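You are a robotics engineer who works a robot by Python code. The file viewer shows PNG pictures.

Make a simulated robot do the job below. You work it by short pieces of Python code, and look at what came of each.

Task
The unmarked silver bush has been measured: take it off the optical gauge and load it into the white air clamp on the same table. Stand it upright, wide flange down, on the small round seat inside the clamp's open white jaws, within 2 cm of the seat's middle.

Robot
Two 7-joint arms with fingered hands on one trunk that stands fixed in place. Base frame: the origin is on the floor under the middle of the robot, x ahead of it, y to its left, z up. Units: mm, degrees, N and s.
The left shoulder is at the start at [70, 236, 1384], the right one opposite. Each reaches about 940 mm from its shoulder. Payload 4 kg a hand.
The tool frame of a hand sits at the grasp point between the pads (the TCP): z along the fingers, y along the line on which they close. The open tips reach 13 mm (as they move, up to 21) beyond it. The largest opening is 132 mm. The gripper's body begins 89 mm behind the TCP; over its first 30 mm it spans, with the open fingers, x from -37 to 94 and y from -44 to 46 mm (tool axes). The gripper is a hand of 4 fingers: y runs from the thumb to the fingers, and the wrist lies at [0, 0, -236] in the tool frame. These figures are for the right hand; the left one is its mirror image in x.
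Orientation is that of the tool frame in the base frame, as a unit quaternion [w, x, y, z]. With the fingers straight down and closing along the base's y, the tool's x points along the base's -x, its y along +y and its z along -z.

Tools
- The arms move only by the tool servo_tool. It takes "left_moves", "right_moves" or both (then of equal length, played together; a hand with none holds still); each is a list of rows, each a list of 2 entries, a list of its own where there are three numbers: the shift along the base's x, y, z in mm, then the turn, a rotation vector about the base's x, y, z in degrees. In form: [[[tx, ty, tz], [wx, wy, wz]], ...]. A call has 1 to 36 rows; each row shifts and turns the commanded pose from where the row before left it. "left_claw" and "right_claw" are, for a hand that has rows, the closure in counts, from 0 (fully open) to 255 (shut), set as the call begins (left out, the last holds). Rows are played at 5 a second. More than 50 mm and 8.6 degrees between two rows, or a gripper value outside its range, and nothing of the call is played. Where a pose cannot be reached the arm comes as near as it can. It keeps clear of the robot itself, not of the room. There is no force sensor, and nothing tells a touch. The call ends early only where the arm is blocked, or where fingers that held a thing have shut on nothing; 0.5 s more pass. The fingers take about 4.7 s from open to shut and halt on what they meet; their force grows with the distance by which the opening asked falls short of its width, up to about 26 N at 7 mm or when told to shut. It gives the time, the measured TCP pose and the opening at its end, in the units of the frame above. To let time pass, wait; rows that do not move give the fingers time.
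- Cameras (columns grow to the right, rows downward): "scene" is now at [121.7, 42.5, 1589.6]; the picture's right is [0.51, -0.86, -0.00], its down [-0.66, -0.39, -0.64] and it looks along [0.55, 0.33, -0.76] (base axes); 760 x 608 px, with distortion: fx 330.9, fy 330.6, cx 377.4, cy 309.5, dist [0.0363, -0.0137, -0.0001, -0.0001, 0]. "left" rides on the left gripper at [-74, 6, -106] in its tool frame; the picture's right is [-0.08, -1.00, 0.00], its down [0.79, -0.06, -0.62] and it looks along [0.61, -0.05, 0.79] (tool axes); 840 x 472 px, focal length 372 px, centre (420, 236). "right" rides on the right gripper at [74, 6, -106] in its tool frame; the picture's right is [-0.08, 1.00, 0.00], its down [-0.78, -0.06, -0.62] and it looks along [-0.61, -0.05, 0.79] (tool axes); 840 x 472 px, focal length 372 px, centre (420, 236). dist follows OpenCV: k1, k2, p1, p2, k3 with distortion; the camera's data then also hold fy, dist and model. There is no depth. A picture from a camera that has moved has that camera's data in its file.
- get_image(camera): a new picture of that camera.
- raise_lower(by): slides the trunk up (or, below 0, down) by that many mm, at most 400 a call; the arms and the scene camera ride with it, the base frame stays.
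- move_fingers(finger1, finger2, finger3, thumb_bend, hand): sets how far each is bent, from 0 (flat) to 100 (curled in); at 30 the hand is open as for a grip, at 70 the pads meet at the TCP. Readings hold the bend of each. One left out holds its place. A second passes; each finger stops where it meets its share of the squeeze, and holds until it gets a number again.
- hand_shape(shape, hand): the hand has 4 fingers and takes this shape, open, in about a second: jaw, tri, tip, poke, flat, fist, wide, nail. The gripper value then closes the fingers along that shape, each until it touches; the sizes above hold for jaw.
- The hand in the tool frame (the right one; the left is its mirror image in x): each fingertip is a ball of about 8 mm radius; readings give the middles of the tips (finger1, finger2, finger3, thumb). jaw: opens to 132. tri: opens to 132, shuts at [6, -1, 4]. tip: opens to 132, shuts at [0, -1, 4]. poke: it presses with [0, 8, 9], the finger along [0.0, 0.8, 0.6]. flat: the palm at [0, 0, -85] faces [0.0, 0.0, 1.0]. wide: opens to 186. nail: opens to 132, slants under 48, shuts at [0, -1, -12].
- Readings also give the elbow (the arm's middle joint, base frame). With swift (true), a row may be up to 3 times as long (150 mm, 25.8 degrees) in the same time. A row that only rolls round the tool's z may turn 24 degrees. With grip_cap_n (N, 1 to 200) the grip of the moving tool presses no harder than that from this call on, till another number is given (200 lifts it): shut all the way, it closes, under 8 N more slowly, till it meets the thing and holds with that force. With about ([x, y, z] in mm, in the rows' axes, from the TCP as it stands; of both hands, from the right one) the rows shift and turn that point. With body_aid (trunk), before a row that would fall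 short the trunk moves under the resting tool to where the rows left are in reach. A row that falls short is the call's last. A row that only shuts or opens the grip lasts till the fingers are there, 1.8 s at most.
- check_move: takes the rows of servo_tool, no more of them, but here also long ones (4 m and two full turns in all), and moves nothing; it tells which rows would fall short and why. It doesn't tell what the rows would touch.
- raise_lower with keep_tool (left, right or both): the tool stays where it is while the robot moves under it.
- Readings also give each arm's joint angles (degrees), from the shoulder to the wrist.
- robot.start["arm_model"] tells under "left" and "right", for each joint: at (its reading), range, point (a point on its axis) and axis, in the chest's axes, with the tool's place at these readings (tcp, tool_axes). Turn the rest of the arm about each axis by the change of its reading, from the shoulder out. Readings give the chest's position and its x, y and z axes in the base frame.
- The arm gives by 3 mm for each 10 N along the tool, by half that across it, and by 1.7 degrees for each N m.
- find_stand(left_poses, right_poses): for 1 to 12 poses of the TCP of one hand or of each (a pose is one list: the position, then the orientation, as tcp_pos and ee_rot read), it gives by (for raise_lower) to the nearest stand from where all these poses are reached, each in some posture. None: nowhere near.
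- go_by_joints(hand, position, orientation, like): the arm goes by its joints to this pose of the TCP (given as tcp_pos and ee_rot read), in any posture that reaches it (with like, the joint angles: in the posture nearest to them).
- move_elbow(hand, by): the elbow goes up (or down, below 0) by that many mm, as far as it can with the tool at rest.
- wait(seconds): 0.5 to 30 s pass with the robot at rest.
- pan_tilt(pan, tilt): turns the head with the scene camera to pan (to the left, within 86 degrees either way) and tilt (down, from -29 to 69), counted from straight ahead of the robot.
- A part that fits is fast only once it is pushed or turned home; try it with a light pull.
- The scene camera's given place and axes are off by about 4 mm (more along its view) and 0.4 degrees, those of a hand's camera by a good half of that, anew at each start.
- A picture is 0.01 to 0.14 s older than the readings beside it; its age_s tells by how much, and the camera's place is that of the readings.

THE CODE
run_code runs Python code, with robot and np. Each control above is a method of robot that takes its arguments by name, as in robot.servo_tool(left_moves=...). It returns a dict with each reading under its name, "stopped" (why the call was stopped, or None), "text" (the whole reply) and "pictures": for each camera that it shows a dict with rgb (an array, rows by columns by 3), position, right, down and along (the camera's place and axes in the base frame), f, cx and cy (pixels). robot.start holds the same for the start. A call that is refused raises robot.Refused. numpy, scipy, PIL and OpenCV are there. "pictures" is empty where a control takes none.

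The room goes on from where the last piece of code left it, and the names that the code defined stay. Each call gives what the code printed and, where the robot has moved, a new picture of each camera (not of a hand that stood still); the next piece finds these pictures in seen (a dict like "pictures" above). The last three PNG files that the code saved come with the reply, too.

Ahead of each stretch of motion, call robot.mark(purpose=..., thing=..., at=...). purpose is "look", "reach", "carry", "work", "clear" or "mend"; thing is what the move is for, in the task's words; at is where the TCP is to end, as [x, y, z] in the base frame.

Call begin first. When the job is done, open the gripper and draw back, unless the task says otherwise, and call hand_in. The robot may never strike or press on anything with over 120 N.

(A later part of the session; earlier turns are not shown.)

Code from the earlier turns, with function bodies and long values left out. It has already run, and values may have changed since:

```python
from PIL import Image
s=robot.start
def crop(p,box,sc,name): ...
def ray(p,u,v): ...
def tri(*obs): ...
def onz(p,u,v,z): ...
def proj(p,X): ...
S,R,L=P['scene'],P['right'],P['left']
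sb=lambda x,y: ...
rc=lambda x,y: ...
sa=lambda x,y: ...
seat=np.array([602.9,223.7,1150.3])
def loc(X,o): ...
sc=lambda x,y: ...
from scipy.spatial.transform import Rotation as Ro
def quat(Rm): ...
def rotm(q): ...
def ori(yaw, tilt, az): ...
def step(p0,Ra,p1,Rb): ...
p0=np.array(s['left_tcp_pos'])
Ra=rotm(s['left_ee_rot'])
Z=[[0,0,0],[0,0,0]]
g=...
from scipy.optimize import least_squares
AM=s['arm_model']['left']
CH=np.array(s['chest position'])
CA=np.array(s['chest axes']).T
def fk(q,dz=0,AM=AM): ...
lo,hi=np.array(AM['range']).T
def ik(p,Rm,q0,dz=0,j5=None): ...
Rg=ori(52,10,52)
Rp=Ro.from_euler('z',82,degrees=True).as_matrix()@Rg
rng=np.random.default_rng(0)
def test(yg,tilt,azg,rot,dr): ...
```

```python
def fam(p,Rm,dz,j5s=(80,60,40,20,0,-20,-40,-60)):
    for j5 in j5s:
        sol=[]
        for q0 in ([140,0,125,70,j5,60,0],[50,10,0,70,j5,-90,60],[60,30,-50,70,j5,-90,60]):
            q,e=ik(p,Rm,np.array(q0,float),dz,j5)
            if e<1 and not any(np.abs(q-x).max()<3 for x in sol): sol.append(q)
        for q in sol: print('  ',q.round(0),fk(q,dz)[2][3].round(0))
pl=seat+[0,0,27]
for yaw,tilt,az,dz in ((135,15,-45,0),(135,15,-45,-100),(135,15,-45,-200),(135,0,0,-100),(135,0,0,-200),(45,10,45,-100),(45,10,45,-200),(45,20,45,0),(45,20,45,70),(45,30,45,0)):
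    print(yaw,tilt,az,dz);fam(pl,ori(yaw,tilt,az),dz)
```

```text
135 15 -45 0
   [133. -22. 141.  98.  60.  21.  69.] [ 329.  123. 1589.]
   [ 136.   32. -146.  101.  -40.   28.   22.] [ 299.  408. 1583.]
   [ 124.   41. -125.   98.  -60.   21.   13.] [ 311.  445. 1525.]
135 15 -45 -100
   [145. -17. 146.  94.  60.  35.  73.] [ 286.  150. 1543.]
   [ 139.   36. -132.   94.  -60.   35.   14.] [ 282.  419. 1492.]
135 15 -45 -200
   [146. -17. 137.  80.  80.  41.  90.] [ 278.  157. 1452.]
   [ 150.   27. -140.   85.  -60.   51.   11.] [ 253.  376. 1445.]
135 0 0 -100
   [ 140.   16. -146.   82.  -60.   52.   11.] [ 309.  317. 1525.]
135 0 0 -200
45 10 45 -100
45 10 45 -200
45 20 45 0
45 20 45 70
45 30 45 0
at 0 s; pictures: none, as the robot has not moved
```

```python
for tilt in (35,45,50):
    print('place',tilt);fam(pl,ori(45,tilt,45),0,(60,40,20,0,-20,-40,-60))
    print('above',tilt);fam(pl+[0,0,50],ori(45,tilt,45),0,(40,20,0,-20,-40,-60))
    print('pick',tilt);fam(g,ori(48,tilt,48),0,(40,20,0,-20,-40))
for dr in ([0,0,0],[0,-150,0]):
    for tilt in (35,45,50): test(45,tilt,45,0,dr)
```

```text
place 35
above 35
pick 35
   [ 98.  24. 118.  73.  40. -12. -52.] [ 376.  403. 1411.]
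   [ 37.  21.  52.  73.  40. -72.  38.] [ 276.  382. 1141.]
   [115.  36. 139.  76.  20.  -2. -76.] [ 325.  457. 1475.]
   [ 30.  23.  49.  76.  20. -76.  62.] [ 242.  392. 1122.]
   [ 25.  25.  50.  77.   0. -77.  83.] [ 218.  405. 1116.]
   [ 22.  29.  49.  76. -20. -76. 104.] [ 198.  424. 1118.]
   [ 18.  35.  47.  73. -40. -72. 128.] [ 175.  455. 1132.]
place 45
above 45
pick 45
   [ 78.  12. 101.  80.  40. -38. -27.] [ 395.  339. 1307.]
   [ 55.   9.  77.  80.  40. -53.   5.] [ 352.  322. 1195.]
   [111.  32. 136.  83.  20. -19. -72.] [ 345.  436. 1462.]
   [ 33.  13.  59.  83.  20. -65.  50.] [ 263.  343. 1112.]
   [ 22.  19.  54.  83.   0. -67.  79.] [ 210.  371. 1093.]
   [ 14.  26.  49.  83. -20. -65. 108.] [ 162.  412. 1096.]
   [ -0.  46.  35.  80. -40. -53. 153.] [  95.  497. 1152.]
place 50
above 50
pick 50
   [106.  28. 134.  85.  20. -28. -65.] [ 363.  417. 1443.]
   [ 41.   8.  70.  85.  20. -58.  35.] [ 300.  311. 1131.]
   [ 23.  15.  57.  85.   0. -61.  75.] [ 214.  351. 1086.]
   [  8.  28.  46.  85. -20. -58. 115.] [ 133.  417. 1091.]
45 35 45 0 [0, 0, 0] left hand would fall short: row 5, 6 (row 5: the arm would meet the other arm; short by 248.0 mm and 0.0 degrees; the last pose is in reach with the trunk moved by -550.0 mm; with body_aid the robot looks for a place from which the rows are in reach)
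45 45 45 0 [0, 0, 0] left hand would fall short: row 5, 6 (row 5: the arm would meet the other arm; short by 277.0 mm and 0.0 degrees; the last pose is in reach with the trunk moved by -500.0 mm; with body_aid the robot looks for a place from which the rows are in reach)
45 50 45 0 [0, 0, 0] left hand would fall short: row 5, 6 (row 5: the arm would meet the other arm; short by 298.0 mm and 0.0 degrees; the last pose is in reach with the trunk moved by -550.0 mm; with body_aid the robot looks for a place from which the rows are in reach)
45 35 45 0 [0, -150, 0] left hand would fall short: row 5, 6 (row 5: the arm would meet the robot's body; short by 240.0 mm and 0.0 degrees; the last pose is in reach with the trunk moved by -550.0 mm; with body_aid the robot looks for a place from which the rows are in reach)
45 45 45 0 [0, -150, 0] left hand would fall short: row 5, 6 (row 5: the arm would meet the robot's body; short by 267.0 mm and 0.0 degrees; the last pose is in reach with the trunk moved by -500.0 mm; with body_aid the robot looks for a place from which the rows are in reach)
45 50 45 0 [0, -150, 0] left hand would fall short: row 5, 6 (row 5: the arm would meet the robot's body; short by 292.0 mm and 0.0 degrees; the last pose is in reach with the trunk moved by -550.0 mm; with body_aid the robot looks for a place from which the rows are in reach)
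at 0 s; pictures: scene
```

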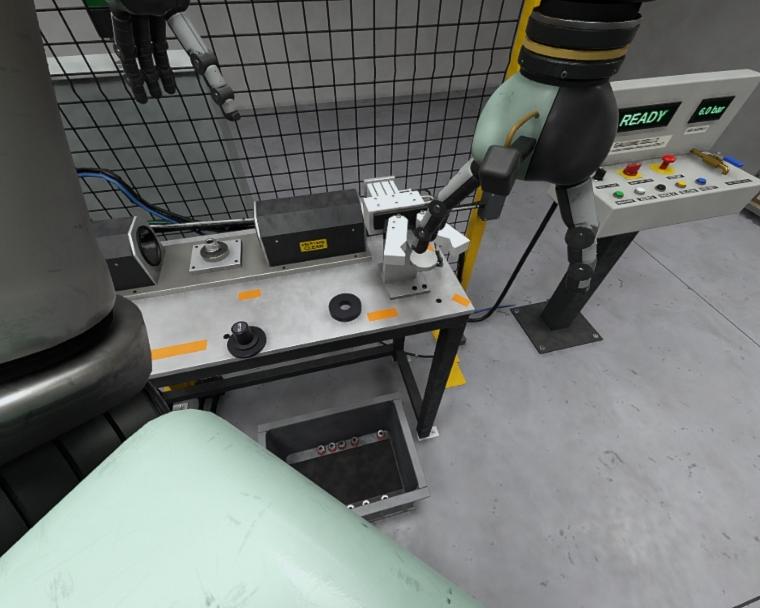

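```python
AX=np.array(AM['axis']);AX/=np.linalg.norm(AX,axis=1)[:,None];PT=np.array(AM['point']);AT=np.array(AM['at'])
def fkb(Q,dz=0):
    n=len(Q);Rm=np.tile(np.eye(3),(n,1,1));t=np.zeros((n,3));pts=[];axs=[]
    for i in range(7):
        pts.append(Rm@PT[i]+t);axs.append(Rm@AX[i])
        r=Ro.from_rotvec(AX[i]*np.radians(Q[:,i]-AT[i])[:,None]).as_matrix()
        t=np.einsum('nij,nj->ni',Rm,PT[i]-r@PT[i])+t;Rm=Rm@r
    w=lambda x:x@CA.T+CH+[0,0,dz]
    return w(Rm@np.array(AM['tcp'])+t),CA@Rm@np.array(AM['tool_axes']).T,w(np.stack(pts,1)),np.stack(axs,1)@CA.T
def ikb(p,Rt,dz=0,n=150,Q=None,it=50):
    if Q is None: Q=np.random.default_rng(1).uniform(lo,hi,(n,7))
    for k in range(it):
        a,b,pts,axs=fkb(Q,dz)
        e=np.c_[p-a,300*Ro.from_matrix(Rt@b.transpose(0,2,1)).as_rotvec()]
        J=np.concatenate([np.cross(axs,a[:,None]-pts),300*axs],2).transpose(0,2,1)
        d=np.degrees(np.einsum('nji,nj->ni',J,np.linalg.solve(J@J.transpose(0,2,1)+100*np.eye(6),e[...,None])[...,0]))
        d*=np.minimum(1,25/np.abs(d).max(1).clip(1e-9))[:,None]
        Q=np.clip(Q+d,lo,hi)
    ok=np.linalg.norm(e,axis=1)<1
    return Q[ok],pts[ok,3]
def summ(p,Rt,dz=0):
    Q,E=ikb(p,Rt,dz);out=[]
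    m=np.minimum(Q-lo,hi-Q)[:,:6].min(1)
    for nm,sel in (('I',Q[:,2]>90),('D',np.abs(Q[:,2])<=90),('O',Q[:,2]<-90)):
        if sel.any():
            i=np.argmax(np.where(sel,m,-1));out.append(f"{nm} m{m[i]:.0f} {Q[i].round().astype(int).tolist()}")
    return '  '.join(out)
for az in (-70,-45,-20,0,15):
    for tilt in (10,15,20,30,45):
        print(az,tilt,summ(pl+[0,0,20],ori(az+0,tilt,az)))
```

```text
-70 10 I m3 [131, -20, 139, 89, 67, 31, -128]  D m4 [-62, 143, 66, 87, -75, 26, 160]  O m10 [119, 37, -116, 87, -74, 27, 160]
-70 15 I m5 [131, -18, 139, 90, 69, 28, -130]  D m7 [-58, 140, 60, 90, -67, 29, 162]  O m14 [119, 41, -115, 89, -70, 27, 161]
-70 20 I m8 [131, -15, 139, 91, 71, 25, -132]  D m10 [-56, 136, 57, 93, -59, 30, 164]  O m22 [125, 43, -125, 93, -58, 31, 165]
-70 30 I m8 [130, -9, 139, 92, 75, 20, -136]  D m15 [-51, 131, 46, 98, -42, 33, 168]  O m26 [116, 53, -113, 95, -58, 28, 161]
-70 45 I m4 [128, 1, 143, 92, 80, 14, -143]  D m24 [88, 63, -80, 96, -60, 25, 152]  O m39 [109, 63, -108, 98, -45, 31, 159]
-45 10 I m1 [135, -22, 142, 94, 59, 29, -108]  D m5 [-60, 142, 64, 92, -73, 22, -171]  O m19 [128, 35, -128, 94, -63, 27, -167]
-45 15 I m2 [136, -21, 143, 98, 59, 24, -111]  D m8 [-58, 138, 62, 96, -67, 20, -169]  O m22 [126, 41, -124, 97, -62, 23, -167]
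-45 20 I m3 [136, -20, 142, 101, 60, 18, -114]  D m12 [-53, 135, 56, 101, -57, 20, -167]  O m24 [124, 46, -121, 101, -60, 19, -168]
-45 30 I m6 [136, -17, 141, 106, 64, 8, -121]  D m15 [-51, 127, 51, 108, -46, 15, -166]  O m29 [120, 56, -115, 107, -55, 12, -170]
-45 45 I m6 [134, -9, 141, 112, 70, -4, -133]  D m23 [-38, 124, 27, 116, -18, 9, -166]  O m16 [128, 65, -131, 115, -33, 7, -172]
-20 10 D m3 [-56, 144, 59, 95, -69, 20, -142]  O m20 [128, 34, -127, 96, -64, 23, -140]
-20 15 D m7 [-55, 140, 59, 100, -66, 15, -140]  O m20 [129, 38, -127, 101, -62, 17, -138]
-20 20 D m11 [-54, 136, 59, 105, -63, 10, -138]  O m23 [128, 43, -124, 106, -60, 11, -137]
-20 30 D m16 [-50, 131, 52, 115, -52, 0, -136]  O m26 [126, 51, -121, 114, -56, -1, -137]
-20 45 I m0 [140, -23, 145, 124, 55, -20, -108]  D m21 [87, 65, -77, 123, -62, -22, -148]  O m20 [98, 65, -91, 124, -57, -21, -147]
0 10 D m2 [-64, 143, 72, 93, -81, 12, -125]  O m18 [128, 32, -128, 96, -66, 21, -119]
0 15 D m5 [-57, 142, 63, 100, -72, 11, -119]  O m20 [129, 35, -127, 102, -64, 15, -116]
0 20 D m7 [-56, 140, 62, 106, -69, 5, -116]  O m20 [130, 37, -127, 107, -62, 8, -114]
0 30 D m11 [-55, 136, 61, 115, -65, -7, -112]  O m19 [125, 44, -119, 115, -65, -7, -111]
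0 45 D m11 [-48, 136, 48, 126, -53, -27, -106]  O m18 [117, 51, -112, 126, -66, -30, -110]
15 10 D m1 [-62, 146, 68, 93, -81, 13, -109]  O m15 [127, 30, -126, 95, -69, 20, -104]
15 15 D m3 [-62, 144, 70, 98, -80, 7, -105]  O m16 [128, 32, -126, 100, -68, 14, -101]
15 20 D m4 [-61, 143, 70, 103, -79, 2, -101]  O m17 [129, 33, -126, 105, -67, 8, -97]
15 30 D m5 [-58, 142, 65, 113, -75, -9, -93]  O m19 [131, 34, -127, 114, -65, -5, -91]
15 45 D m6 [27, 16, -17, 126, -1, -109, 124]  O m15 [132, 30, -132, 124, -64, -24, -79]
at 0 s; pictures: none, as the robot has not moved
```

```python
for az in (0,15,30,45):
    for tilt in (10,12,15,20):
        print('pick',az,tilt,summ(g,ori(az+180,tilt,az)))
for dr in ([0,-200,0],):
    test(215,15,35,-80,dr);test(215,15,35,-100,dr);test(215,20,35,-80,dr);test(215,20,35,-100,dr);test(215,12,35,-95,dr)
    test(40,15,40,-110,dr)
```

```text
pick 0 10 D m26 [55, 43, 35, 30, 29, -89, -172]
pick 0 12 D m25 [52, 42, 38, 34, 28, -90, -172]  O m5 [84, 54, -142, 11, -48, 58, -13]
pick 0 15 D m29 [56, 42, 41, 31, 42, -86, 172]  O m14 [87, 58, -133, 17, -53, 49, -20]
pick 0 20 D m29 [44, 50, 51, 31, -52, -82, -104]  O m23 [93, 68, -124, 32, -52, 36, -21]
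pick 15 10 D m27 [57, 42, 33, 29, 42, -85, -169]  O m4 [87, 53, -143, 14, -51, 53, 1]
pick 15 12 D m30 [55, 41, 36, 32, 44, -85, -172]  O m14 [87, 56, -133, 16, -56, 45, -6]
pick 15 15 I m9 [89, 54, 138, 18, 64, 30, 111]  D m32 [44, 49, 44, 34, -52, -83, -85]  O m24 [91, 63, -121, 26, -59, 31, -10]
pick 15 20 I m18 [92, 46, 119, 33, 66, 8, 110]  D m29 [53, 37, 47, 41, 55, -82, 172]  O m29 [93, 73, -114, 41, -55, 21, -8]
pick 30 10 I m1 [97, 50, 146, 29, 48, 44, 110]  D m29 [48, 49, 36, 31, -45, -85, -73]  O m9 [86, 53, -138, 13, -56, 47, 11]
pick 30 12 I m11 [92, 50, 136, 23, 60, 33, 123]  D m31 [45, 49, 38, 34, -49, -84, -70]  O m19 [91, 59, -128, 23, -60, 33, 7]
pick 30 15 I m23 [94, 45, 123, 33, 61, 19, 124]  D m31 [41, 47, 43, 40, -51, -84, -68]  O m25 [95, 66, -122, 36, -58, 22, 9]
pick 30 20 I m26 [98, 39, 121, 47, 56, 10, 116]  D m31 [36, 42, 50, 51, -49, -84, -73]  O m29 [96, 74, -117, 48, -55, 12, 10]
pick 45 10 I m8 [93, 49, 139, 23, 55, 40, 135]  D m29 [54, 40, 30, 34, 45, -86, -138]  O m10 [87, 52, -137, 14, -59, 43, 25]
pick 45 12 I m21 [91, 47, 126, 23, 63, 27, 144]  D m32 [45, 50, 33, 35, -52, -83, -49]  O m21 [90, 58, -124, 23, -63, 27, 20]
pick 45 15 I m24 [97, 40, 123, 41, 55, 21, 134]  D m30 [39, 46, 40, 44, -50, -85, -52]  O m21 [91, 66, -113, 35, -63, 13, 20]
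pick 45 20 I m29 [98, 34, 118, 52, 53, 10, 131]  D m32 [33, 42, 44, 53, -50, -83, -52]  O m26 [93, 74, -111, 50, -58, 4, 25]
215 15 35 -80 [0, -200, 0] left hand would fall short: row 5, 6 (row 5: the arm would meet the robot's body; short by 22.0 mm and 3.0 degrees; another posture of the arm reaches the last pose; with body_aid the robot looks for a place from which the rows are in reach)
215 15 35 -100 [0, -200, 0] every row is in reach
215 20 35 -80 [0, -200, 0] left hand would fall short: row 5, 6 (row 5: the arm would meet the robot's body; short by 12.0 mm and 2.0 degrees; another posture of the arm reaches the last pose; with body_aid the robot looks for a place from which the rows are in reach)
215 20 35 -100 [0, -200, 0] every row is in reach
215 12 35 -95 [0, -200, 0] left hand would fall short: row 6 (row 6: the arm would meet the robot's body; short by 68.0 mm and 0.0 degrees; another posture of the arm reaches the last pose; with body_aid the robot looks for a place from which the rows are in reach)
40 15 40 -110 [0, -200, 0] every row is in reach
at 0 s; pictures: scene
```

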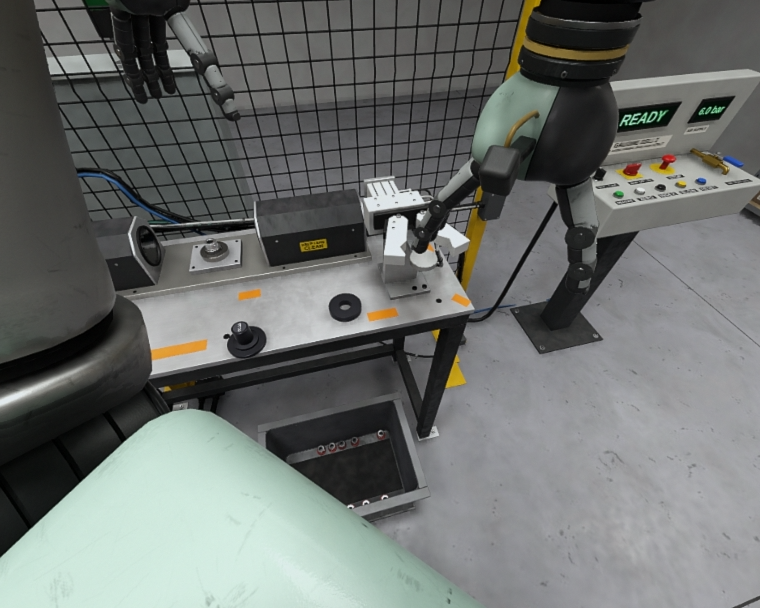

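```python
def test2(yg,tilt,yp,dr,ry,off=(0,0,0),goff=(0,0,0)):
    azg=yg-180;Rg=ori(yg,tilt,azg);g=np.array([505.5,789,1022.])+goff-Rg[:,2]*9;pre=g-Rg[:,2]*100
    Rp=ori(yp,tilt,yp-180);pl=seat+[0,0,21]-Rp[:,2]*9+off
    up=g+[-10,-10,110]; ab=pl+[0,0,70]
    mid=(p0+pre)/2;Rm=ori(yg/2,tilt/2,azg)
    rows=[step(p0,Ra,mid,Rm),step(mid,Rm,pre,Rg),step(pre,Rg,g,Rg),step(g,Rg,up,Rg),step(up,Rg,ab,Rp),step(ab,Rp,pl,Rp)]
    r=robot.check_move(left_moves=rows,right_moves=[[dr,[0,0,ry]]]+[Z]*5)
    print(yg,tilt,yp,dr,off,'|'.join(l[:150] for l in r['text'].split('\n') if 'fingertips' not in l))
for yg,tilt,yp in ((195,20,125),(195,20,120),(195,20,115),(190,25,125),(190,25,120),(185,25,115)):
    test2(yg,tilt,yp,[0,-200,0],45,(-5,-10,-5),(8,8,-5))
for dr in ([0,-100,0],[0,-150,0],[0,-150,-50]):
    test2(195,20,118,dr,40)
```

```text
195 20 125 [0, -200, 0] (-5, -10, -5) every row is in reach
195 20 120 [0, -200, 0] (-5, -10, -5) every row is in reach
195 20 115 [0, -200, 0] (-5, -10, -5) every row is in reach
190 25 125 [0, -200, 0] (-5, -10, -5) every row is in reach
190 25 120 [0, -200, 0] (-5, -10, -5) every row is in reach
185 25 115 [0, -200, 0] (-5, -10, -5) every row is in reach
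195 20 118 [0, -100, 0] (0, 0, 0) every row is in reach
195 20 118 [0, -150, 0] (0, 0, 0) every row is in reach
195 20 118 [0, -150, -50] (0, 0, 0) every row is in reach
at 0 s; pictures: scene
```

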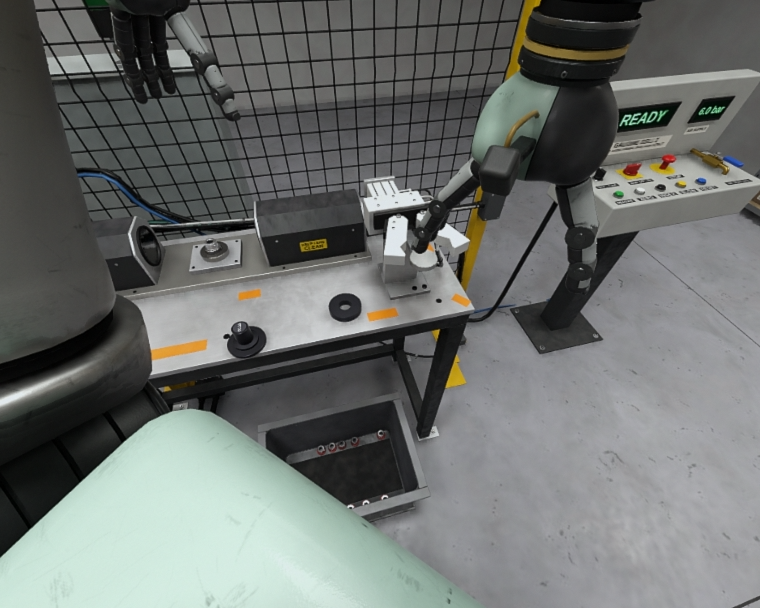

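```python
def prof(n,ramp=3):
    v=np.array([min(1,(i+1)/(ramp+1),(n-i)/(ramp+1)) for i in range(n)]);return np.r_[0,np.cumsum(v)/v.sum()]
def rows_of(fn,n,ramp=3):
    ps=[fn(t) for t in prof(n,ramp)]
    rows=[step(*ps[i],*ps[i+1]) for i in range(n)]
    print('max step',max(np.linalg.norm(r[0]) for r in rows).round(1),max(np.linalg.norm(r[1]) for r in rows).round(1))
    return rows
Rg=ori(195,20,15);g=np.array([505.5,789,1022.])-Rg[:,2]*9;pre=g-Rg[:,2]*85
lrows=rows_of(lambda t:(p0+(pre-p0)*np.array([1-(1-t)**1.3,1-(1-t)**1.3,t]),ori(195*t,20*t,15)),27)
rp0=np.array(s['right_tcp_pos'])
rrows=rows_of(lambda t:(rp0+t*np.array([0,-150,-20]),ori(48*t,0,0)),27)
c=robot.check_move(left_moves=lrows,right_moves=rrows);print(c['text'])
if 'every row' in c['text']:
    robot.mark(purpose='reach',thing='silver bush on the optical gauge',at=g.round(0).tolist())
    r=robot.hand_shape(shape='tip',hand='left');print(r['left_fingertips'],r['left_bend'])
    r=robot.servo_tool(left_moves=lrows,right_moves=rrows,left_claw=125);print(r['text'])
```

```text
max step 18.9 8.2
max step 6.3 2.0
every row is in reach
left fingertips at the last pose, as now bent (base frame): [[472.0, 702.0, 1100.0], [493.0, 708.0, 1108.0], [514.0, 713.0, 1116.0], [454.0, 853.0, 1109.0]]
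right fingertips at the last pose, as now bent (base frame): [[332.0, -43.0, 1350.0], [348.0, -25.0, 1350.0], [363.0, -8.0, 1350.0], [458.0, -125.0, 1351.0]]
[[-22.3, 98.2, -9.2], [-0.1, 73.7, 5.1], [23.1, 97.4, -9.0], [-0.5, -75.8, 2.7]] [6.0, 30.0, 6.0, 25.0]
clock: 7.6
left_tcp_pos: [471.0, 778.3, 1112.7]
left_ee_rot: [-0.024, 0.977, 0.127, 0.169]
left_grip_width: 67.9
left_shape: tip
left_bend: [1.0, 50.0, 1.0, 49.0]
left_fingertips: [[-22.9, 102.5, -12.0], [-0.9, 41.5, 5.6], [23.5, 103.2, -12.5], [-0.3, -43.1, 4.8]]
left_joint angles: [140.9, 48.3, 137.9, 69.7, 16.7, 35.8, 56.1]
left_elbow: [223.1, 510.7, 1535.6]
right_tcp_pos: [403.3, -74.4, 1354.4]
right_ee_rot: [-0.003, -0.405, 0.914, 0.0]
right_grip_width: 132.1
right_shape: jaw
right_bend: [30.0, 30.0, 30.0, 30.0]
right_fingertips: [[22.7, 73.0, 4.7], [-0.2, 74.2, 4.8], [-23.2, 74.2, 5.3], [-0.3, -75.1, 3.9]]
right_joint angles: [155.0, 21.0, -116.4, 113.7, -64.7, 54.8, 43.1]
right_elbow: [225.3, -336.1, 1681.0]
left joints allow a turn about the tool's z of: [280.0, -130.0]
right joints allow a turn about the tool's z of: [130.0, -220.0]
trunk travel left (down, up): [-863.0, 77.0]
chest position: [4.3, 3.1, 1382.5]
chest axes: [[1.0, 0.0, -0.0025], [0.0, 1.0, -0.0018], [0.0025, 0.0018, 1.0]]
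head pan, tilt: [30.8, 49.7]
at 8 s; pictures: scene, right, left
```

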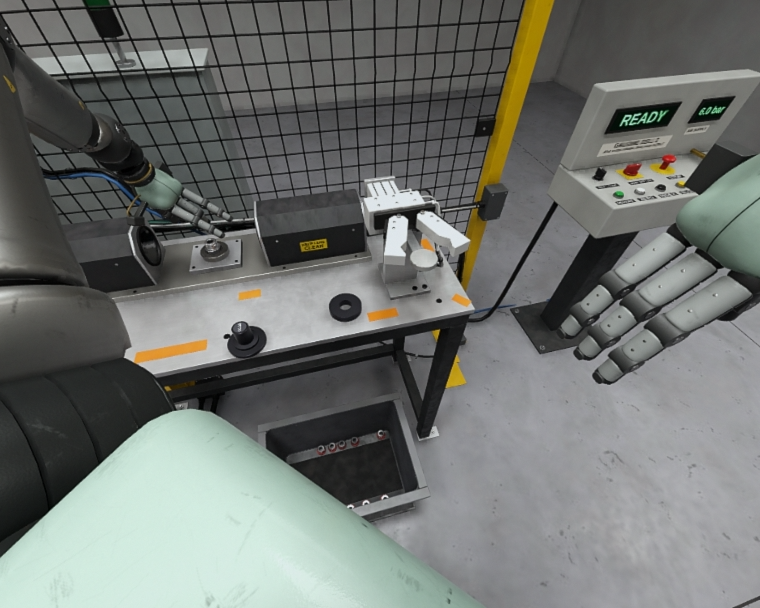

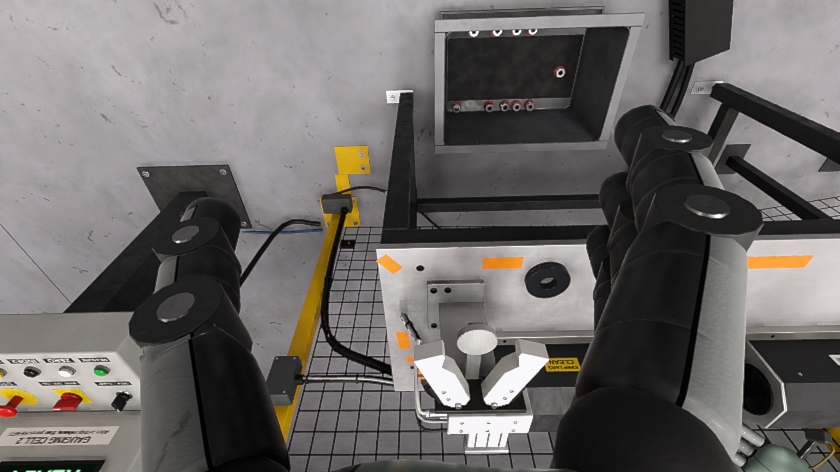

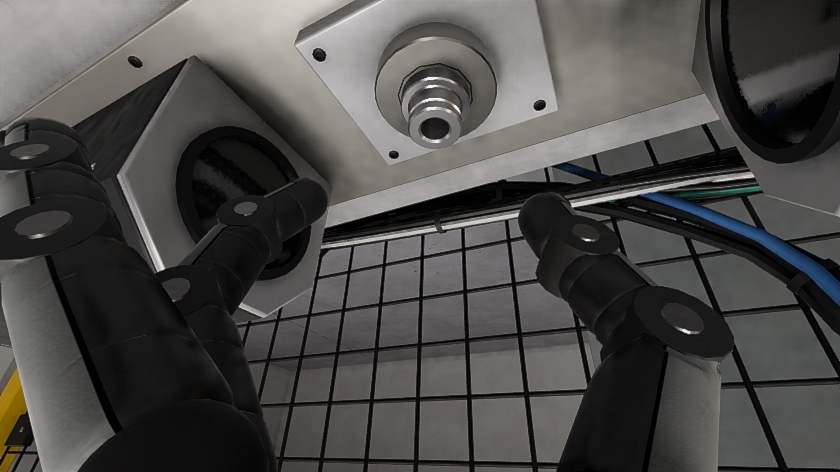

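```python
S1,R1,L1=seen['scene'],seen['right'],seen['left']
print({a:b for a,b in L1.items() if a!='rgb'});print(pre)
crop(L1,(365,10,505,160),7,'a.png')
crop(R1,(400,300,560,450),6,'b.png')
crop(S1,(360,190,480,300),8,'c.png')
sa1=lambda x,y:(S,150+x/7-.5,200+y/7-.5)
print('holes',tri(sa1(603,428),(L1,319,54)),tri(sa1(606,288),(L1,393.5,154)),tri(sa1(325,328),(L1,539.5,104.5)))
print('top',tri(sa1(420,288),(L1,434,128)))
```

```text
{'position': array([ 371.8,  745.5, 1188.3]), 'right': array([-0.327 ,  0.9447, -0.0237]), 'down': array([0.4978, 0.1935, 0.8455]), 'along': array([ 0.8032,  0.2646, -0.5336]), 'f': 372.5, 'cx': 420.0, 'cy': 236.0, 'age_s': 0.096}
[ 474.44558758  780.67899527 1110.33110635]
holes (array([515. , 726.5, 980.9]), [0.1, 0.1]) (array([578.3, 790.1, 981. ]), [0.3, 0.3]) (array([503.1, 870.8, 977.7]), [0.2, 0.2])
top (array([ 509. ,  797.2, 1023.5]), [0.4, 0.4])
at 8 s; pictures: a.png, b.png, c.png
```

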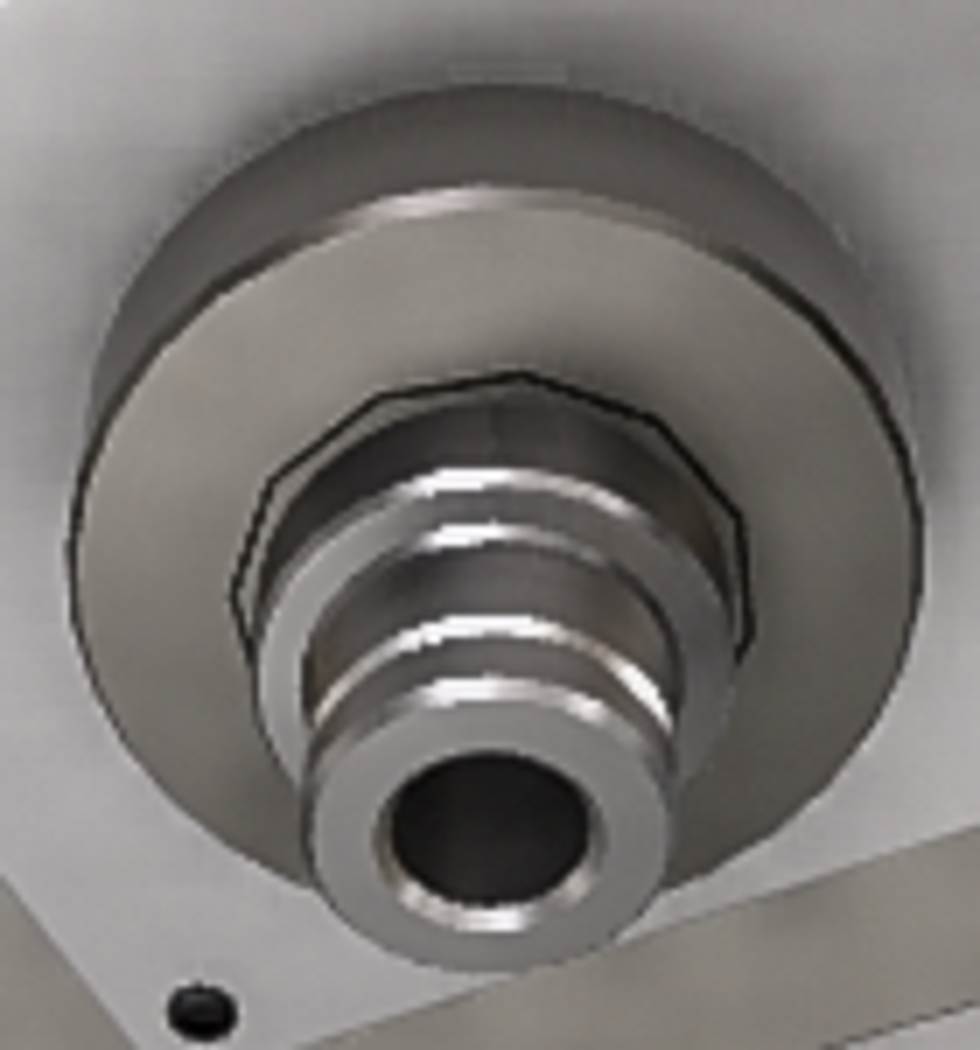

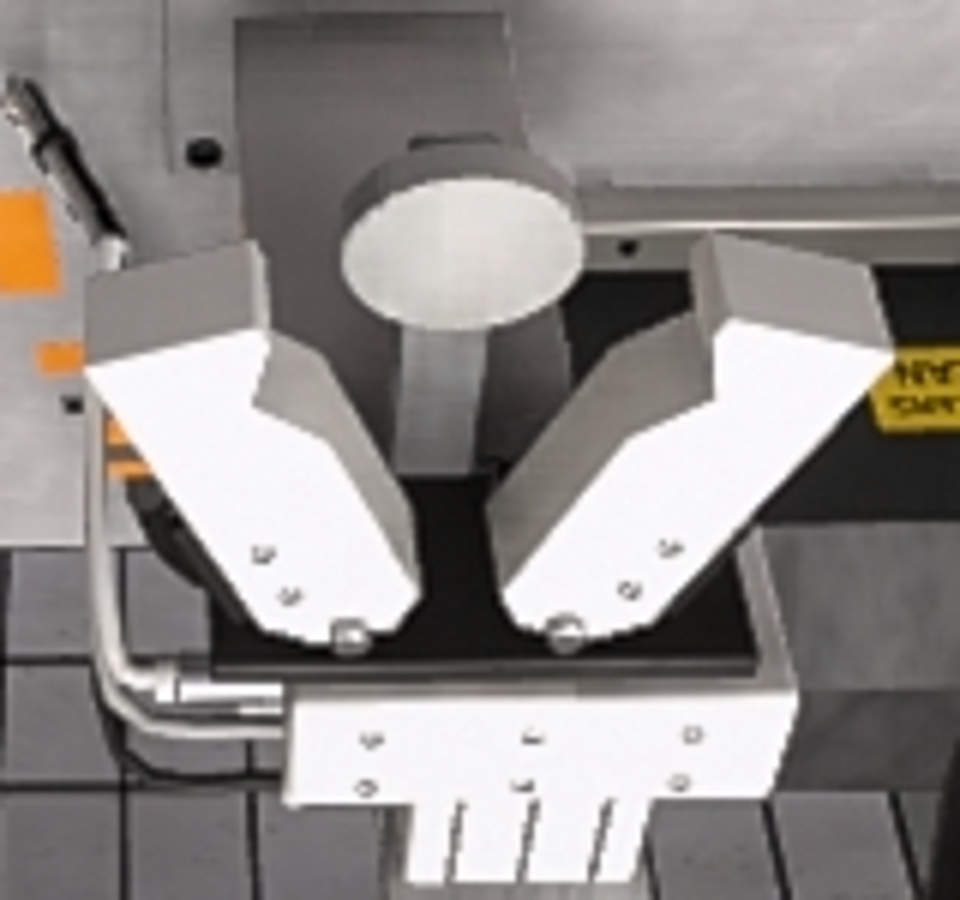

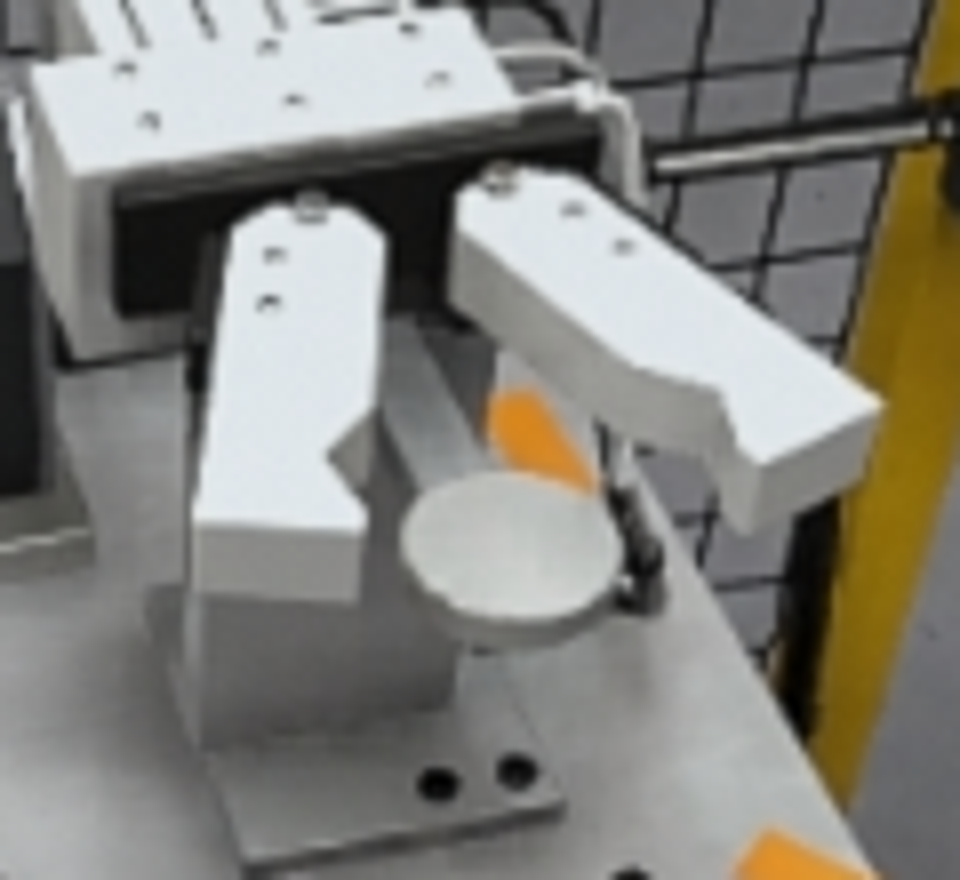

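```python
crop(L1,(280,0,580,180),4,'a.png')
for z in (978,981,984,987):
    A,B,C=[onz(L1,*q,z) for q in [(295,43),(389,165),(557,110)]]
    print(z,'4th corner',(A+C-B).round(1),onz(L,204.2,6.3,z),onz(*sa(275,497),z),'size',np.linalg.norm(A-B).round(1),np.linalg.norm(C-B).round(1),'ctr',((A+C)/2).round(1))
la=lambda x,y:(L1,365+x/7-.5,10+y/7-.5)
def circ(obs,z):
    X=np.array([(lambda o,d:o+d*(z-o[2])/d[2])(*ray(*o)) for o in obs])[:,:2]
    c=np.linalg.lstsq(np.c_[2*X,np.ones(len(X))],(X**2).sum(1),rcond=None)[0]
    rad=np.sqrt(c[2]+c[0]**2+c[1]**2);return c[:2].round(1),round(2*rad,1),round(np.std(np.linalg.norm(X-c[:2],axis=1)),2)
stage=[la(*q) for q in [(78,560),(490,208),(912,540),(250,290),(760,285),(120,420),(870,400)]]
top=[la(*q) for q in [(315,835),(490,700),(667,835),(490,973)]]
hole=[la(*q) for q in [(377,835),(490,748),(607,835),(490,928)]]
fl=[la(*q) for q in [(260,680),(480,492),(736,660),(300,575),(680,560)]]
bot=[la(*q) for q in [(490,398),(300,500),(690,490),(380,425),(600,420)]]
mark=[la(*q) for q in [(232,597),(270,483),(380,398),(522,374),(657,420),(740,515),(751,635)]]
for z in (992,996,1000,1004): print(z,'stage',circ(stage,z),'mark',circ(mark,z),'bot',circ(bot,z))
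for z in (1004,1008,1012): print(z,'fl',circ(fl,z))
for z in (1020,1024,1028,1032): print(z,'top',circ(top,z),circ(hole,z))
so=(S1,360+511/8-.5,190+547/8-.5);ro=(R1,400+463/6-.5,300+254/6-.5)
print('seat',tri(so,ro),tri(ro,rc(464,393)),tri(so,ro,rc(464,393)))
```

```text
978 4th corner [422.  805.7 978. ] [421.8 799.6 978. ] [425.5 805.8 978. ] size 112.4 131.7 ctr [508.6 798.2 978. ]
981 4th corner [421.4 804.9 981. ] [422.2 798.1 981. ] [424.1 802.1 981. ] size 110.7 129.8 ctr [506.6 797.5 981. ]
984 4th corner [420.7 803.9 984. ] [422.7 796.7 984. ] [422.6 798.3 984. ] size 109.2 127.8 ctr [504.7 796.7 984. ]
987 4th corner [419.9 803.1 987. ] [423.1 795.2 987. ] [421.1 794.6 987. ] size 107.6 126.0 ctr [502.7 796.  987. ]
992 stage (array([511.6, 798.9]), np.float64(73.3), np.float64(0.21)) mark (array([511.6, 798.8]), np.float64(46.3), np.float64(0.04)) bot (array([510.4, 798.4]), np.float64(39.4), np.float64(0.1))
996 stage (array([508.8, 797.8]), np.float64(71.8), np.float64(0.2)) mark (array([508.8, 797.7]), np.float64(45.3), np.float64(0.04)) bot (array([507.5, 797.4]), np.float64(38.6), np.float64(0.09))
1000 stage (array([505.9, 796.7]), np.float64(70.3), np.float64(0.2)) mark (array([505.9, 796.6]), np.float64(44.4), np.float64(0.04)) bot (array([504.7, 796.3]), np.float64(37.8), np.float64(0.09))
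1004 stage (array([503.1, 795.6]), np.float64(68.8), np.float64(0.19)) mark (array([503.1, 795.5]), np.float64(43.4), np.float64(0.03)) bot (array([501.9, 795.2]), np.float64(37.0), np.float64(0.09))
1004 fl (array([511.2, 799. ]), np.float64(41.0), np.float64(0.13))
1008 fl (array([508.2, 797.8]), np.float64(40.1), np.float64(0.13))
1012 fl (array([505.2, 796.6]), np.float64(39.3), np.float64(0.13))
1020 top (array([512.7, 799. ]), np.float64(29.3), np.float64(0.01)) (array([512.4, 799. ]), np.float64(19.2), np.float64(0.04))
1024 top (array([509.4, 797.8]), np.float64(28.6), np.float64(0.0)) (array([509.1, 797.8]), np.float64(18.7), np.float64(0.04))
1028 top (array([506. , 796.5]), np.float64(27.9), np.float64(0.0)) (array([505.7, 796.5]), np.float64(18.3), np.float64(0.04))
1032 top (array([502.7, 795.2]), np.float64(27.2), np.float64(0.0)) (array([502.4, 795.2]), np.float64(17.8), np.float64(0.04))
seat (array([ 603.4,  222.7, 1150.9]), [0.9, 0.9]) (array([ 606. ,  226.3, 1148.3]), [0.6, 0.6]) (array([ 604.2,  224.2, 1149.9]), [1.5, 0.9, 1.3])
at 8 s; pictures: a.png
```

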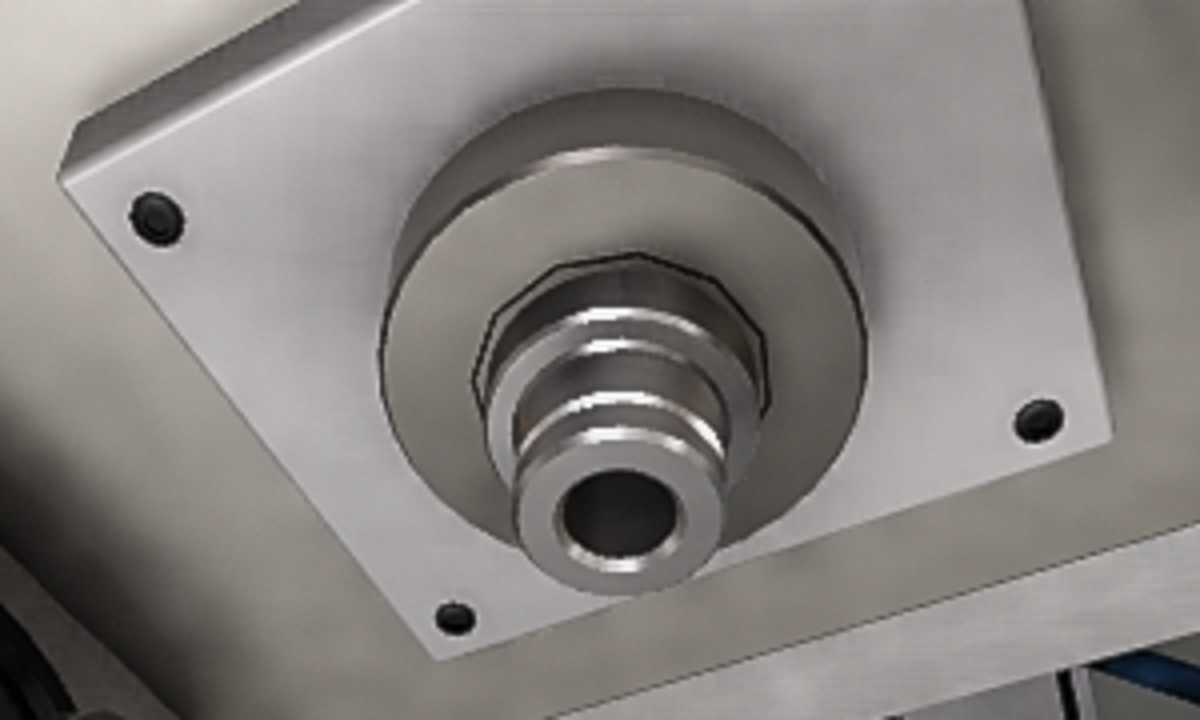

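```python
from PIL import ImageDraw
def overlay(p,rd,box,sc,name,extra=[]):
    im=Image.fromarray((255*(p['rgb']/255.)**0.6).astype('uint8')).crop(box); im=im.resize((int(im.width*sc),int(im.height*sc)),Image.BICUBIC);d=ImageDraw.Draw(im)
    T=np.array(rd['left_tcp_pos']);Rm=rotm(rd['left_ee_rot'])
    px=lambda X:tuple((proj(p,X)+.5-np.array(box[:2]))*sc)
    for f in rd['left_fingertips']:
        X=T+Rm@np.array(f);v=X-p['position'];v/=np.linalg.norm(v);a=np.cross(v,[0,0,1]);a/=np.linalg.norm(a);b=np.cross(v,a)
        d.line([px(X+8*(a*np.cos(t)+b*np.sin(t))) for t in np.linspace(0,6.3,40)],fill='red')
    for c,rad in extra:
        d.line([px(np.array(c)+rad*np.array([np.cos(t),np.sin(t),0])) for t in np.linspace(0,6.3,60)],fill='lime')
    im.save(name)
overlay(L1,r,(260,150,610,270),4,'a.png')
print(np.degrees(Ro.from_matrix(rotm(r['left_ee_rot'])@Rg.T).as_rotvec()))
```

```text
[ 0.13156591  0.38973218 -0.14723283]
at 8 s; pictures: a.png
```

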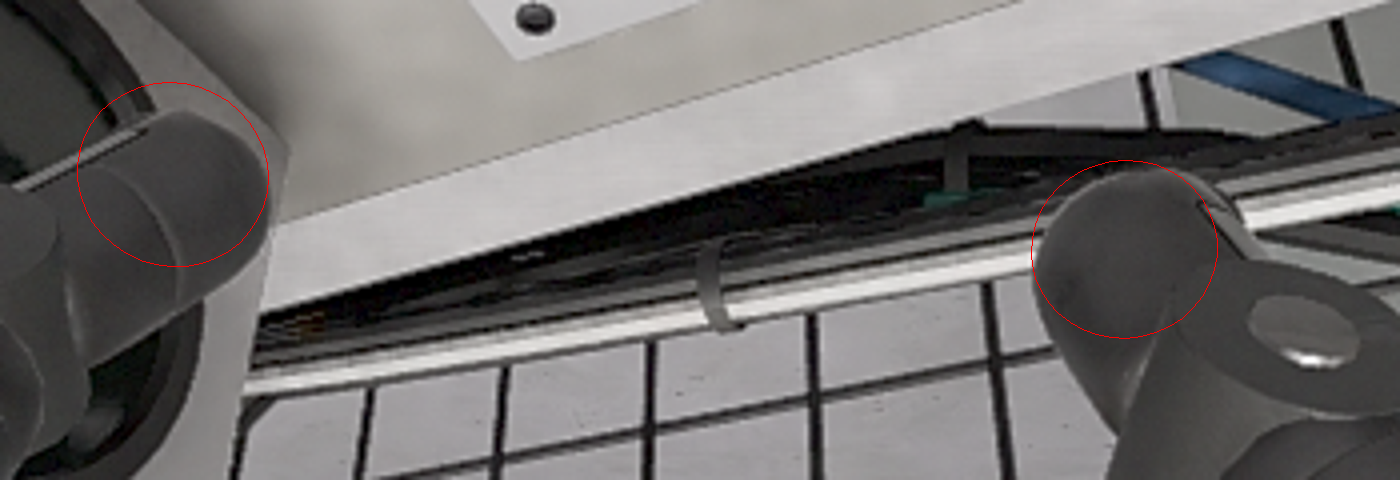

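```python
def line(d,n,ramp=1):
    t=np.diff(prof(n,ramp));return [[list(map(float,np.array(d)*x)),[0,0,0]] for x in t]
pinch=np.array([507,797,1019.]);g=pinch-5*Rg[:,2]
robot.mark(purpose='reach',thing='silver bush on the optical gauge',at=g.round(0).tolist())
r1=r
r2=robot.servo_tool(left_moves=line(g-20*Rg[:,2]-np.array(r['left_tcp_pos']),5),left_claw=150)
print({k:r2[k] for k in ('stopped','left_tcp_pos','left_ee_rot','left_grip_width','left_fingertips','left_joint angles')},g-20*Rg[:,2])
L2=r2['pictures']['left'] if 'left' in r2['pictures'] else robot.get_image(camera='left')['pictures']['left']
overlay(L2,r2,(300,30,570,270),4,'a.png',[([507,797,1026.6],14.1),([507,797,998.4],35.5)])
```

```text
{'stopped': None, 'left_tcp_pos': [501.3, 795.9, 1041.6], 'left_ee_rot': [-0.024, 0.977, 0.128, 0.169], 'left_grip_width': 54.1, 'left_fingertips': [[-23.3, 101.0, -11.3], [-0.6, 34.7, 5.1], [22.8, 101.0, -10.6], [0.1, -37.2, 4.5]], 'left_joint angles': [117.1, 51.5, 145.8, 53.1, 30.3, 33.8, 69.8]} [ 498.74084776  794.78696683 1042.49231552]
at 9 s; pictures: scene, left, a.png
```

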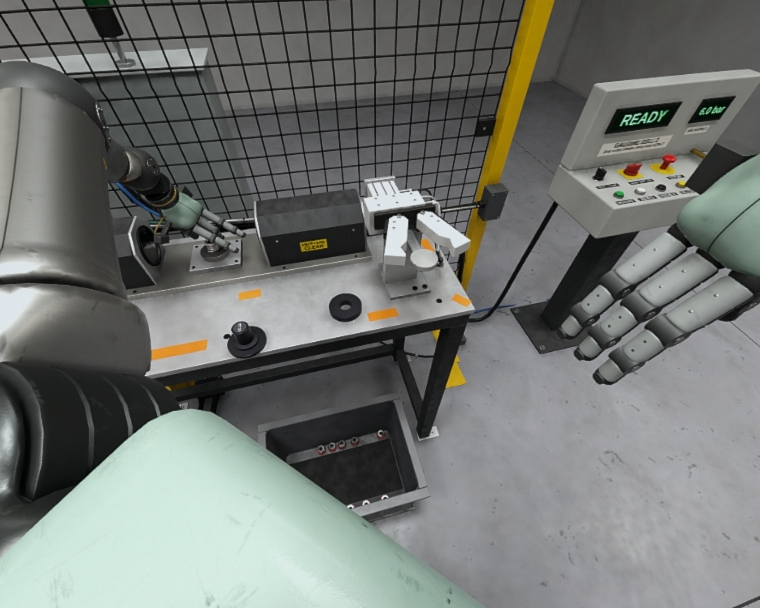

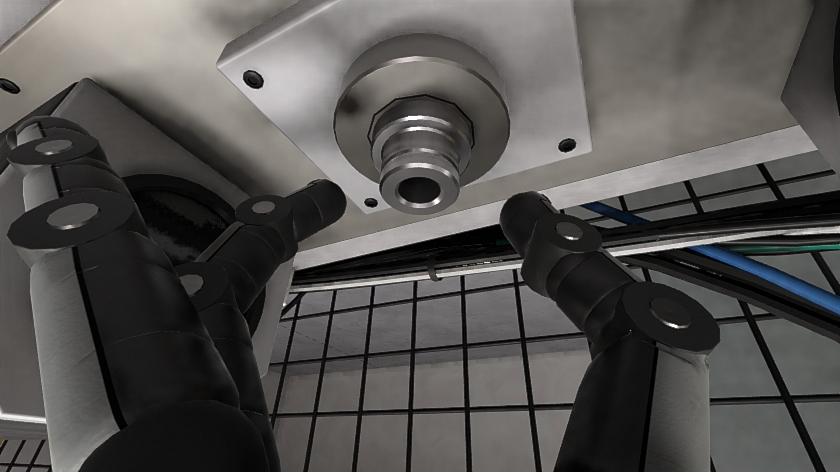

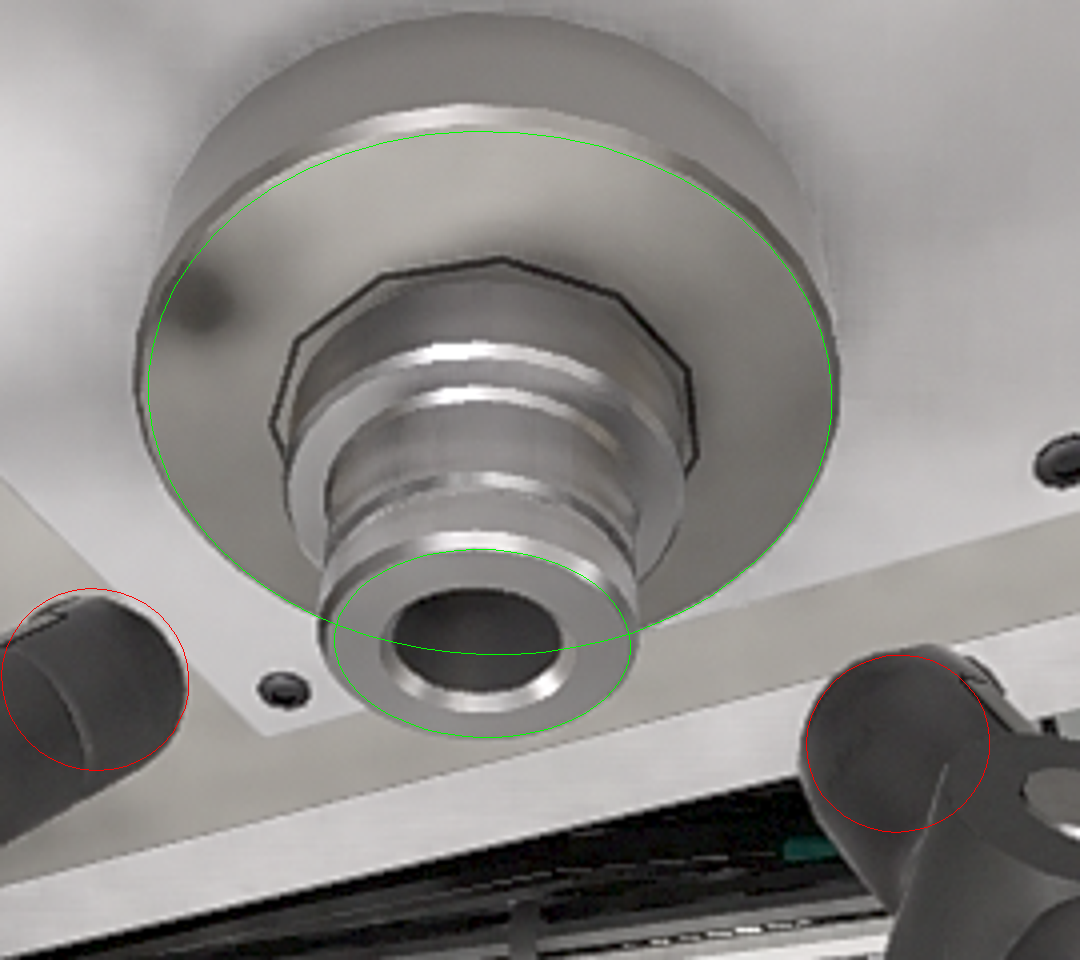

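```python
rows=line([3.8,0.0,-17.9],3)
c=robot.check_move(left_moves=rows);print(c['text'])
if 'every row' in c['text']:
    r3=robot.servo_tool(left_moves=rows)
    print(r3['left_tcp_pos'],r3['stopped'])
    r3=robot.servo_tool(left_moves=[Z],left_claw=255,grip_cap_n=16)
    print({k:r3[k] for k in ('stopped','clock','left_tcp_pos','left_ee_rot','left_grip_width','left_fingertips','left_bend','left_joint angles')})
    L3=r3['pictures']['left']
    overlay(L3,r3,(300,30,570,300),4,'a.png',[([507,797,1026.6],14.1),([507,797,998.4],35.5)])
```

```text
every row is in reach
left fingertips at the last pose, as now bent (base frame): [[505.0, 691.0, 1027.0], [514.0, 762.0, 1020.0], [547.0, 702.0, 1043.0], [496.0, 831.0, 1021.0]]
[505.0, 794.8, 1024.2] None
{'stopped': None, 'clock': 12.2, 'left_tcp_pos': [504.8, 794.4, 1023.8], 'left_ee_rot': [-0.023, 0.977, 0.127, 0.169], 'left_grip_width': 24.3, 'left_fingertips': [[-22.8, 90.6, -3.5], [0.0, 21.0, 5.0], [22.4, 91.2, -1.8], [0.2, -20.3, 3.0]], 'left_bend': [14.0, 62.0, 13.0, 63.0], 'left_joint angles': [111.4, 51.6, 147.1, 49.6, 33.8, 32.4, 73.6]}
Traceback (most recent call last):
  File "code19", line 8, in <module>
    L3=r3['pictures']['left']
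       ~~~~~~~~~~~~~~^^^^^^^^
KeyError: 'left'
at 12 s; pictures: scene, left
```

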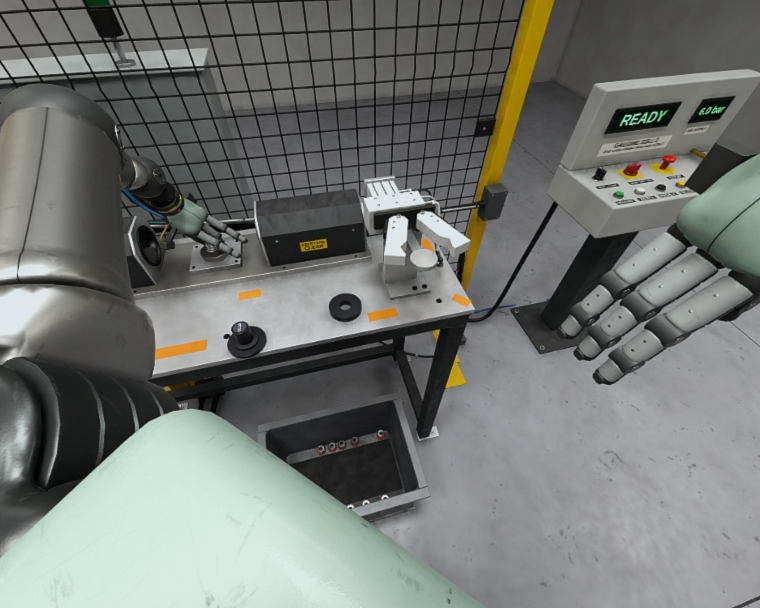

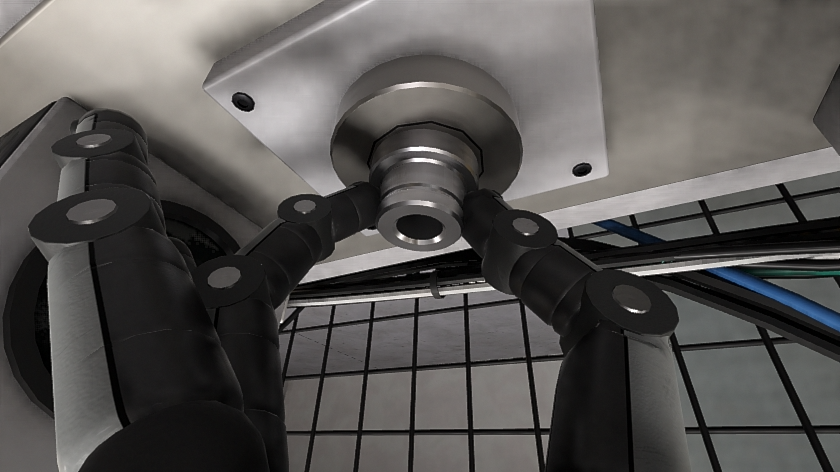

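```python
L3=seen['left']
overlay(L3,r3,(300,50,570,300),4,'a.png',[([507,797,1026.6],14.1),([507,797,998.4],35.5)])
T3=np.array(r3['left_tcp_pos']);R3=rotm(r3['left_ee_rot'])
print([(T3+R3@np.array(f)).round(1) for f in r3['left_fingertips']])
seat=np.array([604.0,224.0,1150.0])
b_tool=R3.T@(np.array([507,796,998.0])-T3);print(b_tool)
for yp in (122,):
    Rp=Ro.from_euler('z',yp-195,degrees=True).as_matrix()@R3
    Tp=seat-Rp@b_tool;print(Tp)
    for f in r3['left_fingertips']+[[0,-33,-20],[0,-55,-45],[0,42,-12],[0,62,-35],[-94,0,-89]]: print(loc(Tp+Rp@np.array(f),seat))
```

```text
[array([ 506.1,  701. , 1019.2]), array([ 511.8,  774.5, 1019. ]), array([ 548. ,  711.5, 1032.8]), array([ 500.8,  814.3, 1021.1])]
[-6.28471415 -0.93146273 25.15302656]
[ 601.82669464  225.63607574 1175.8       ]
[ -44.6  -83.9 1171.2]
[  -5.6  -21.3 1171. ]
[  -2.6  -93.9 1184.8]
[   2.9   19.1 1173.1]
[  -2.1   33.2 1194.7]
[  -5.5   56.5 1218.3]
[ -15.8  -40.5 1187. ]
[ -27.7  -58.4 1208.6]
[-118.3   25.3 1228. ]
at 12 s; pictures: a.png
```

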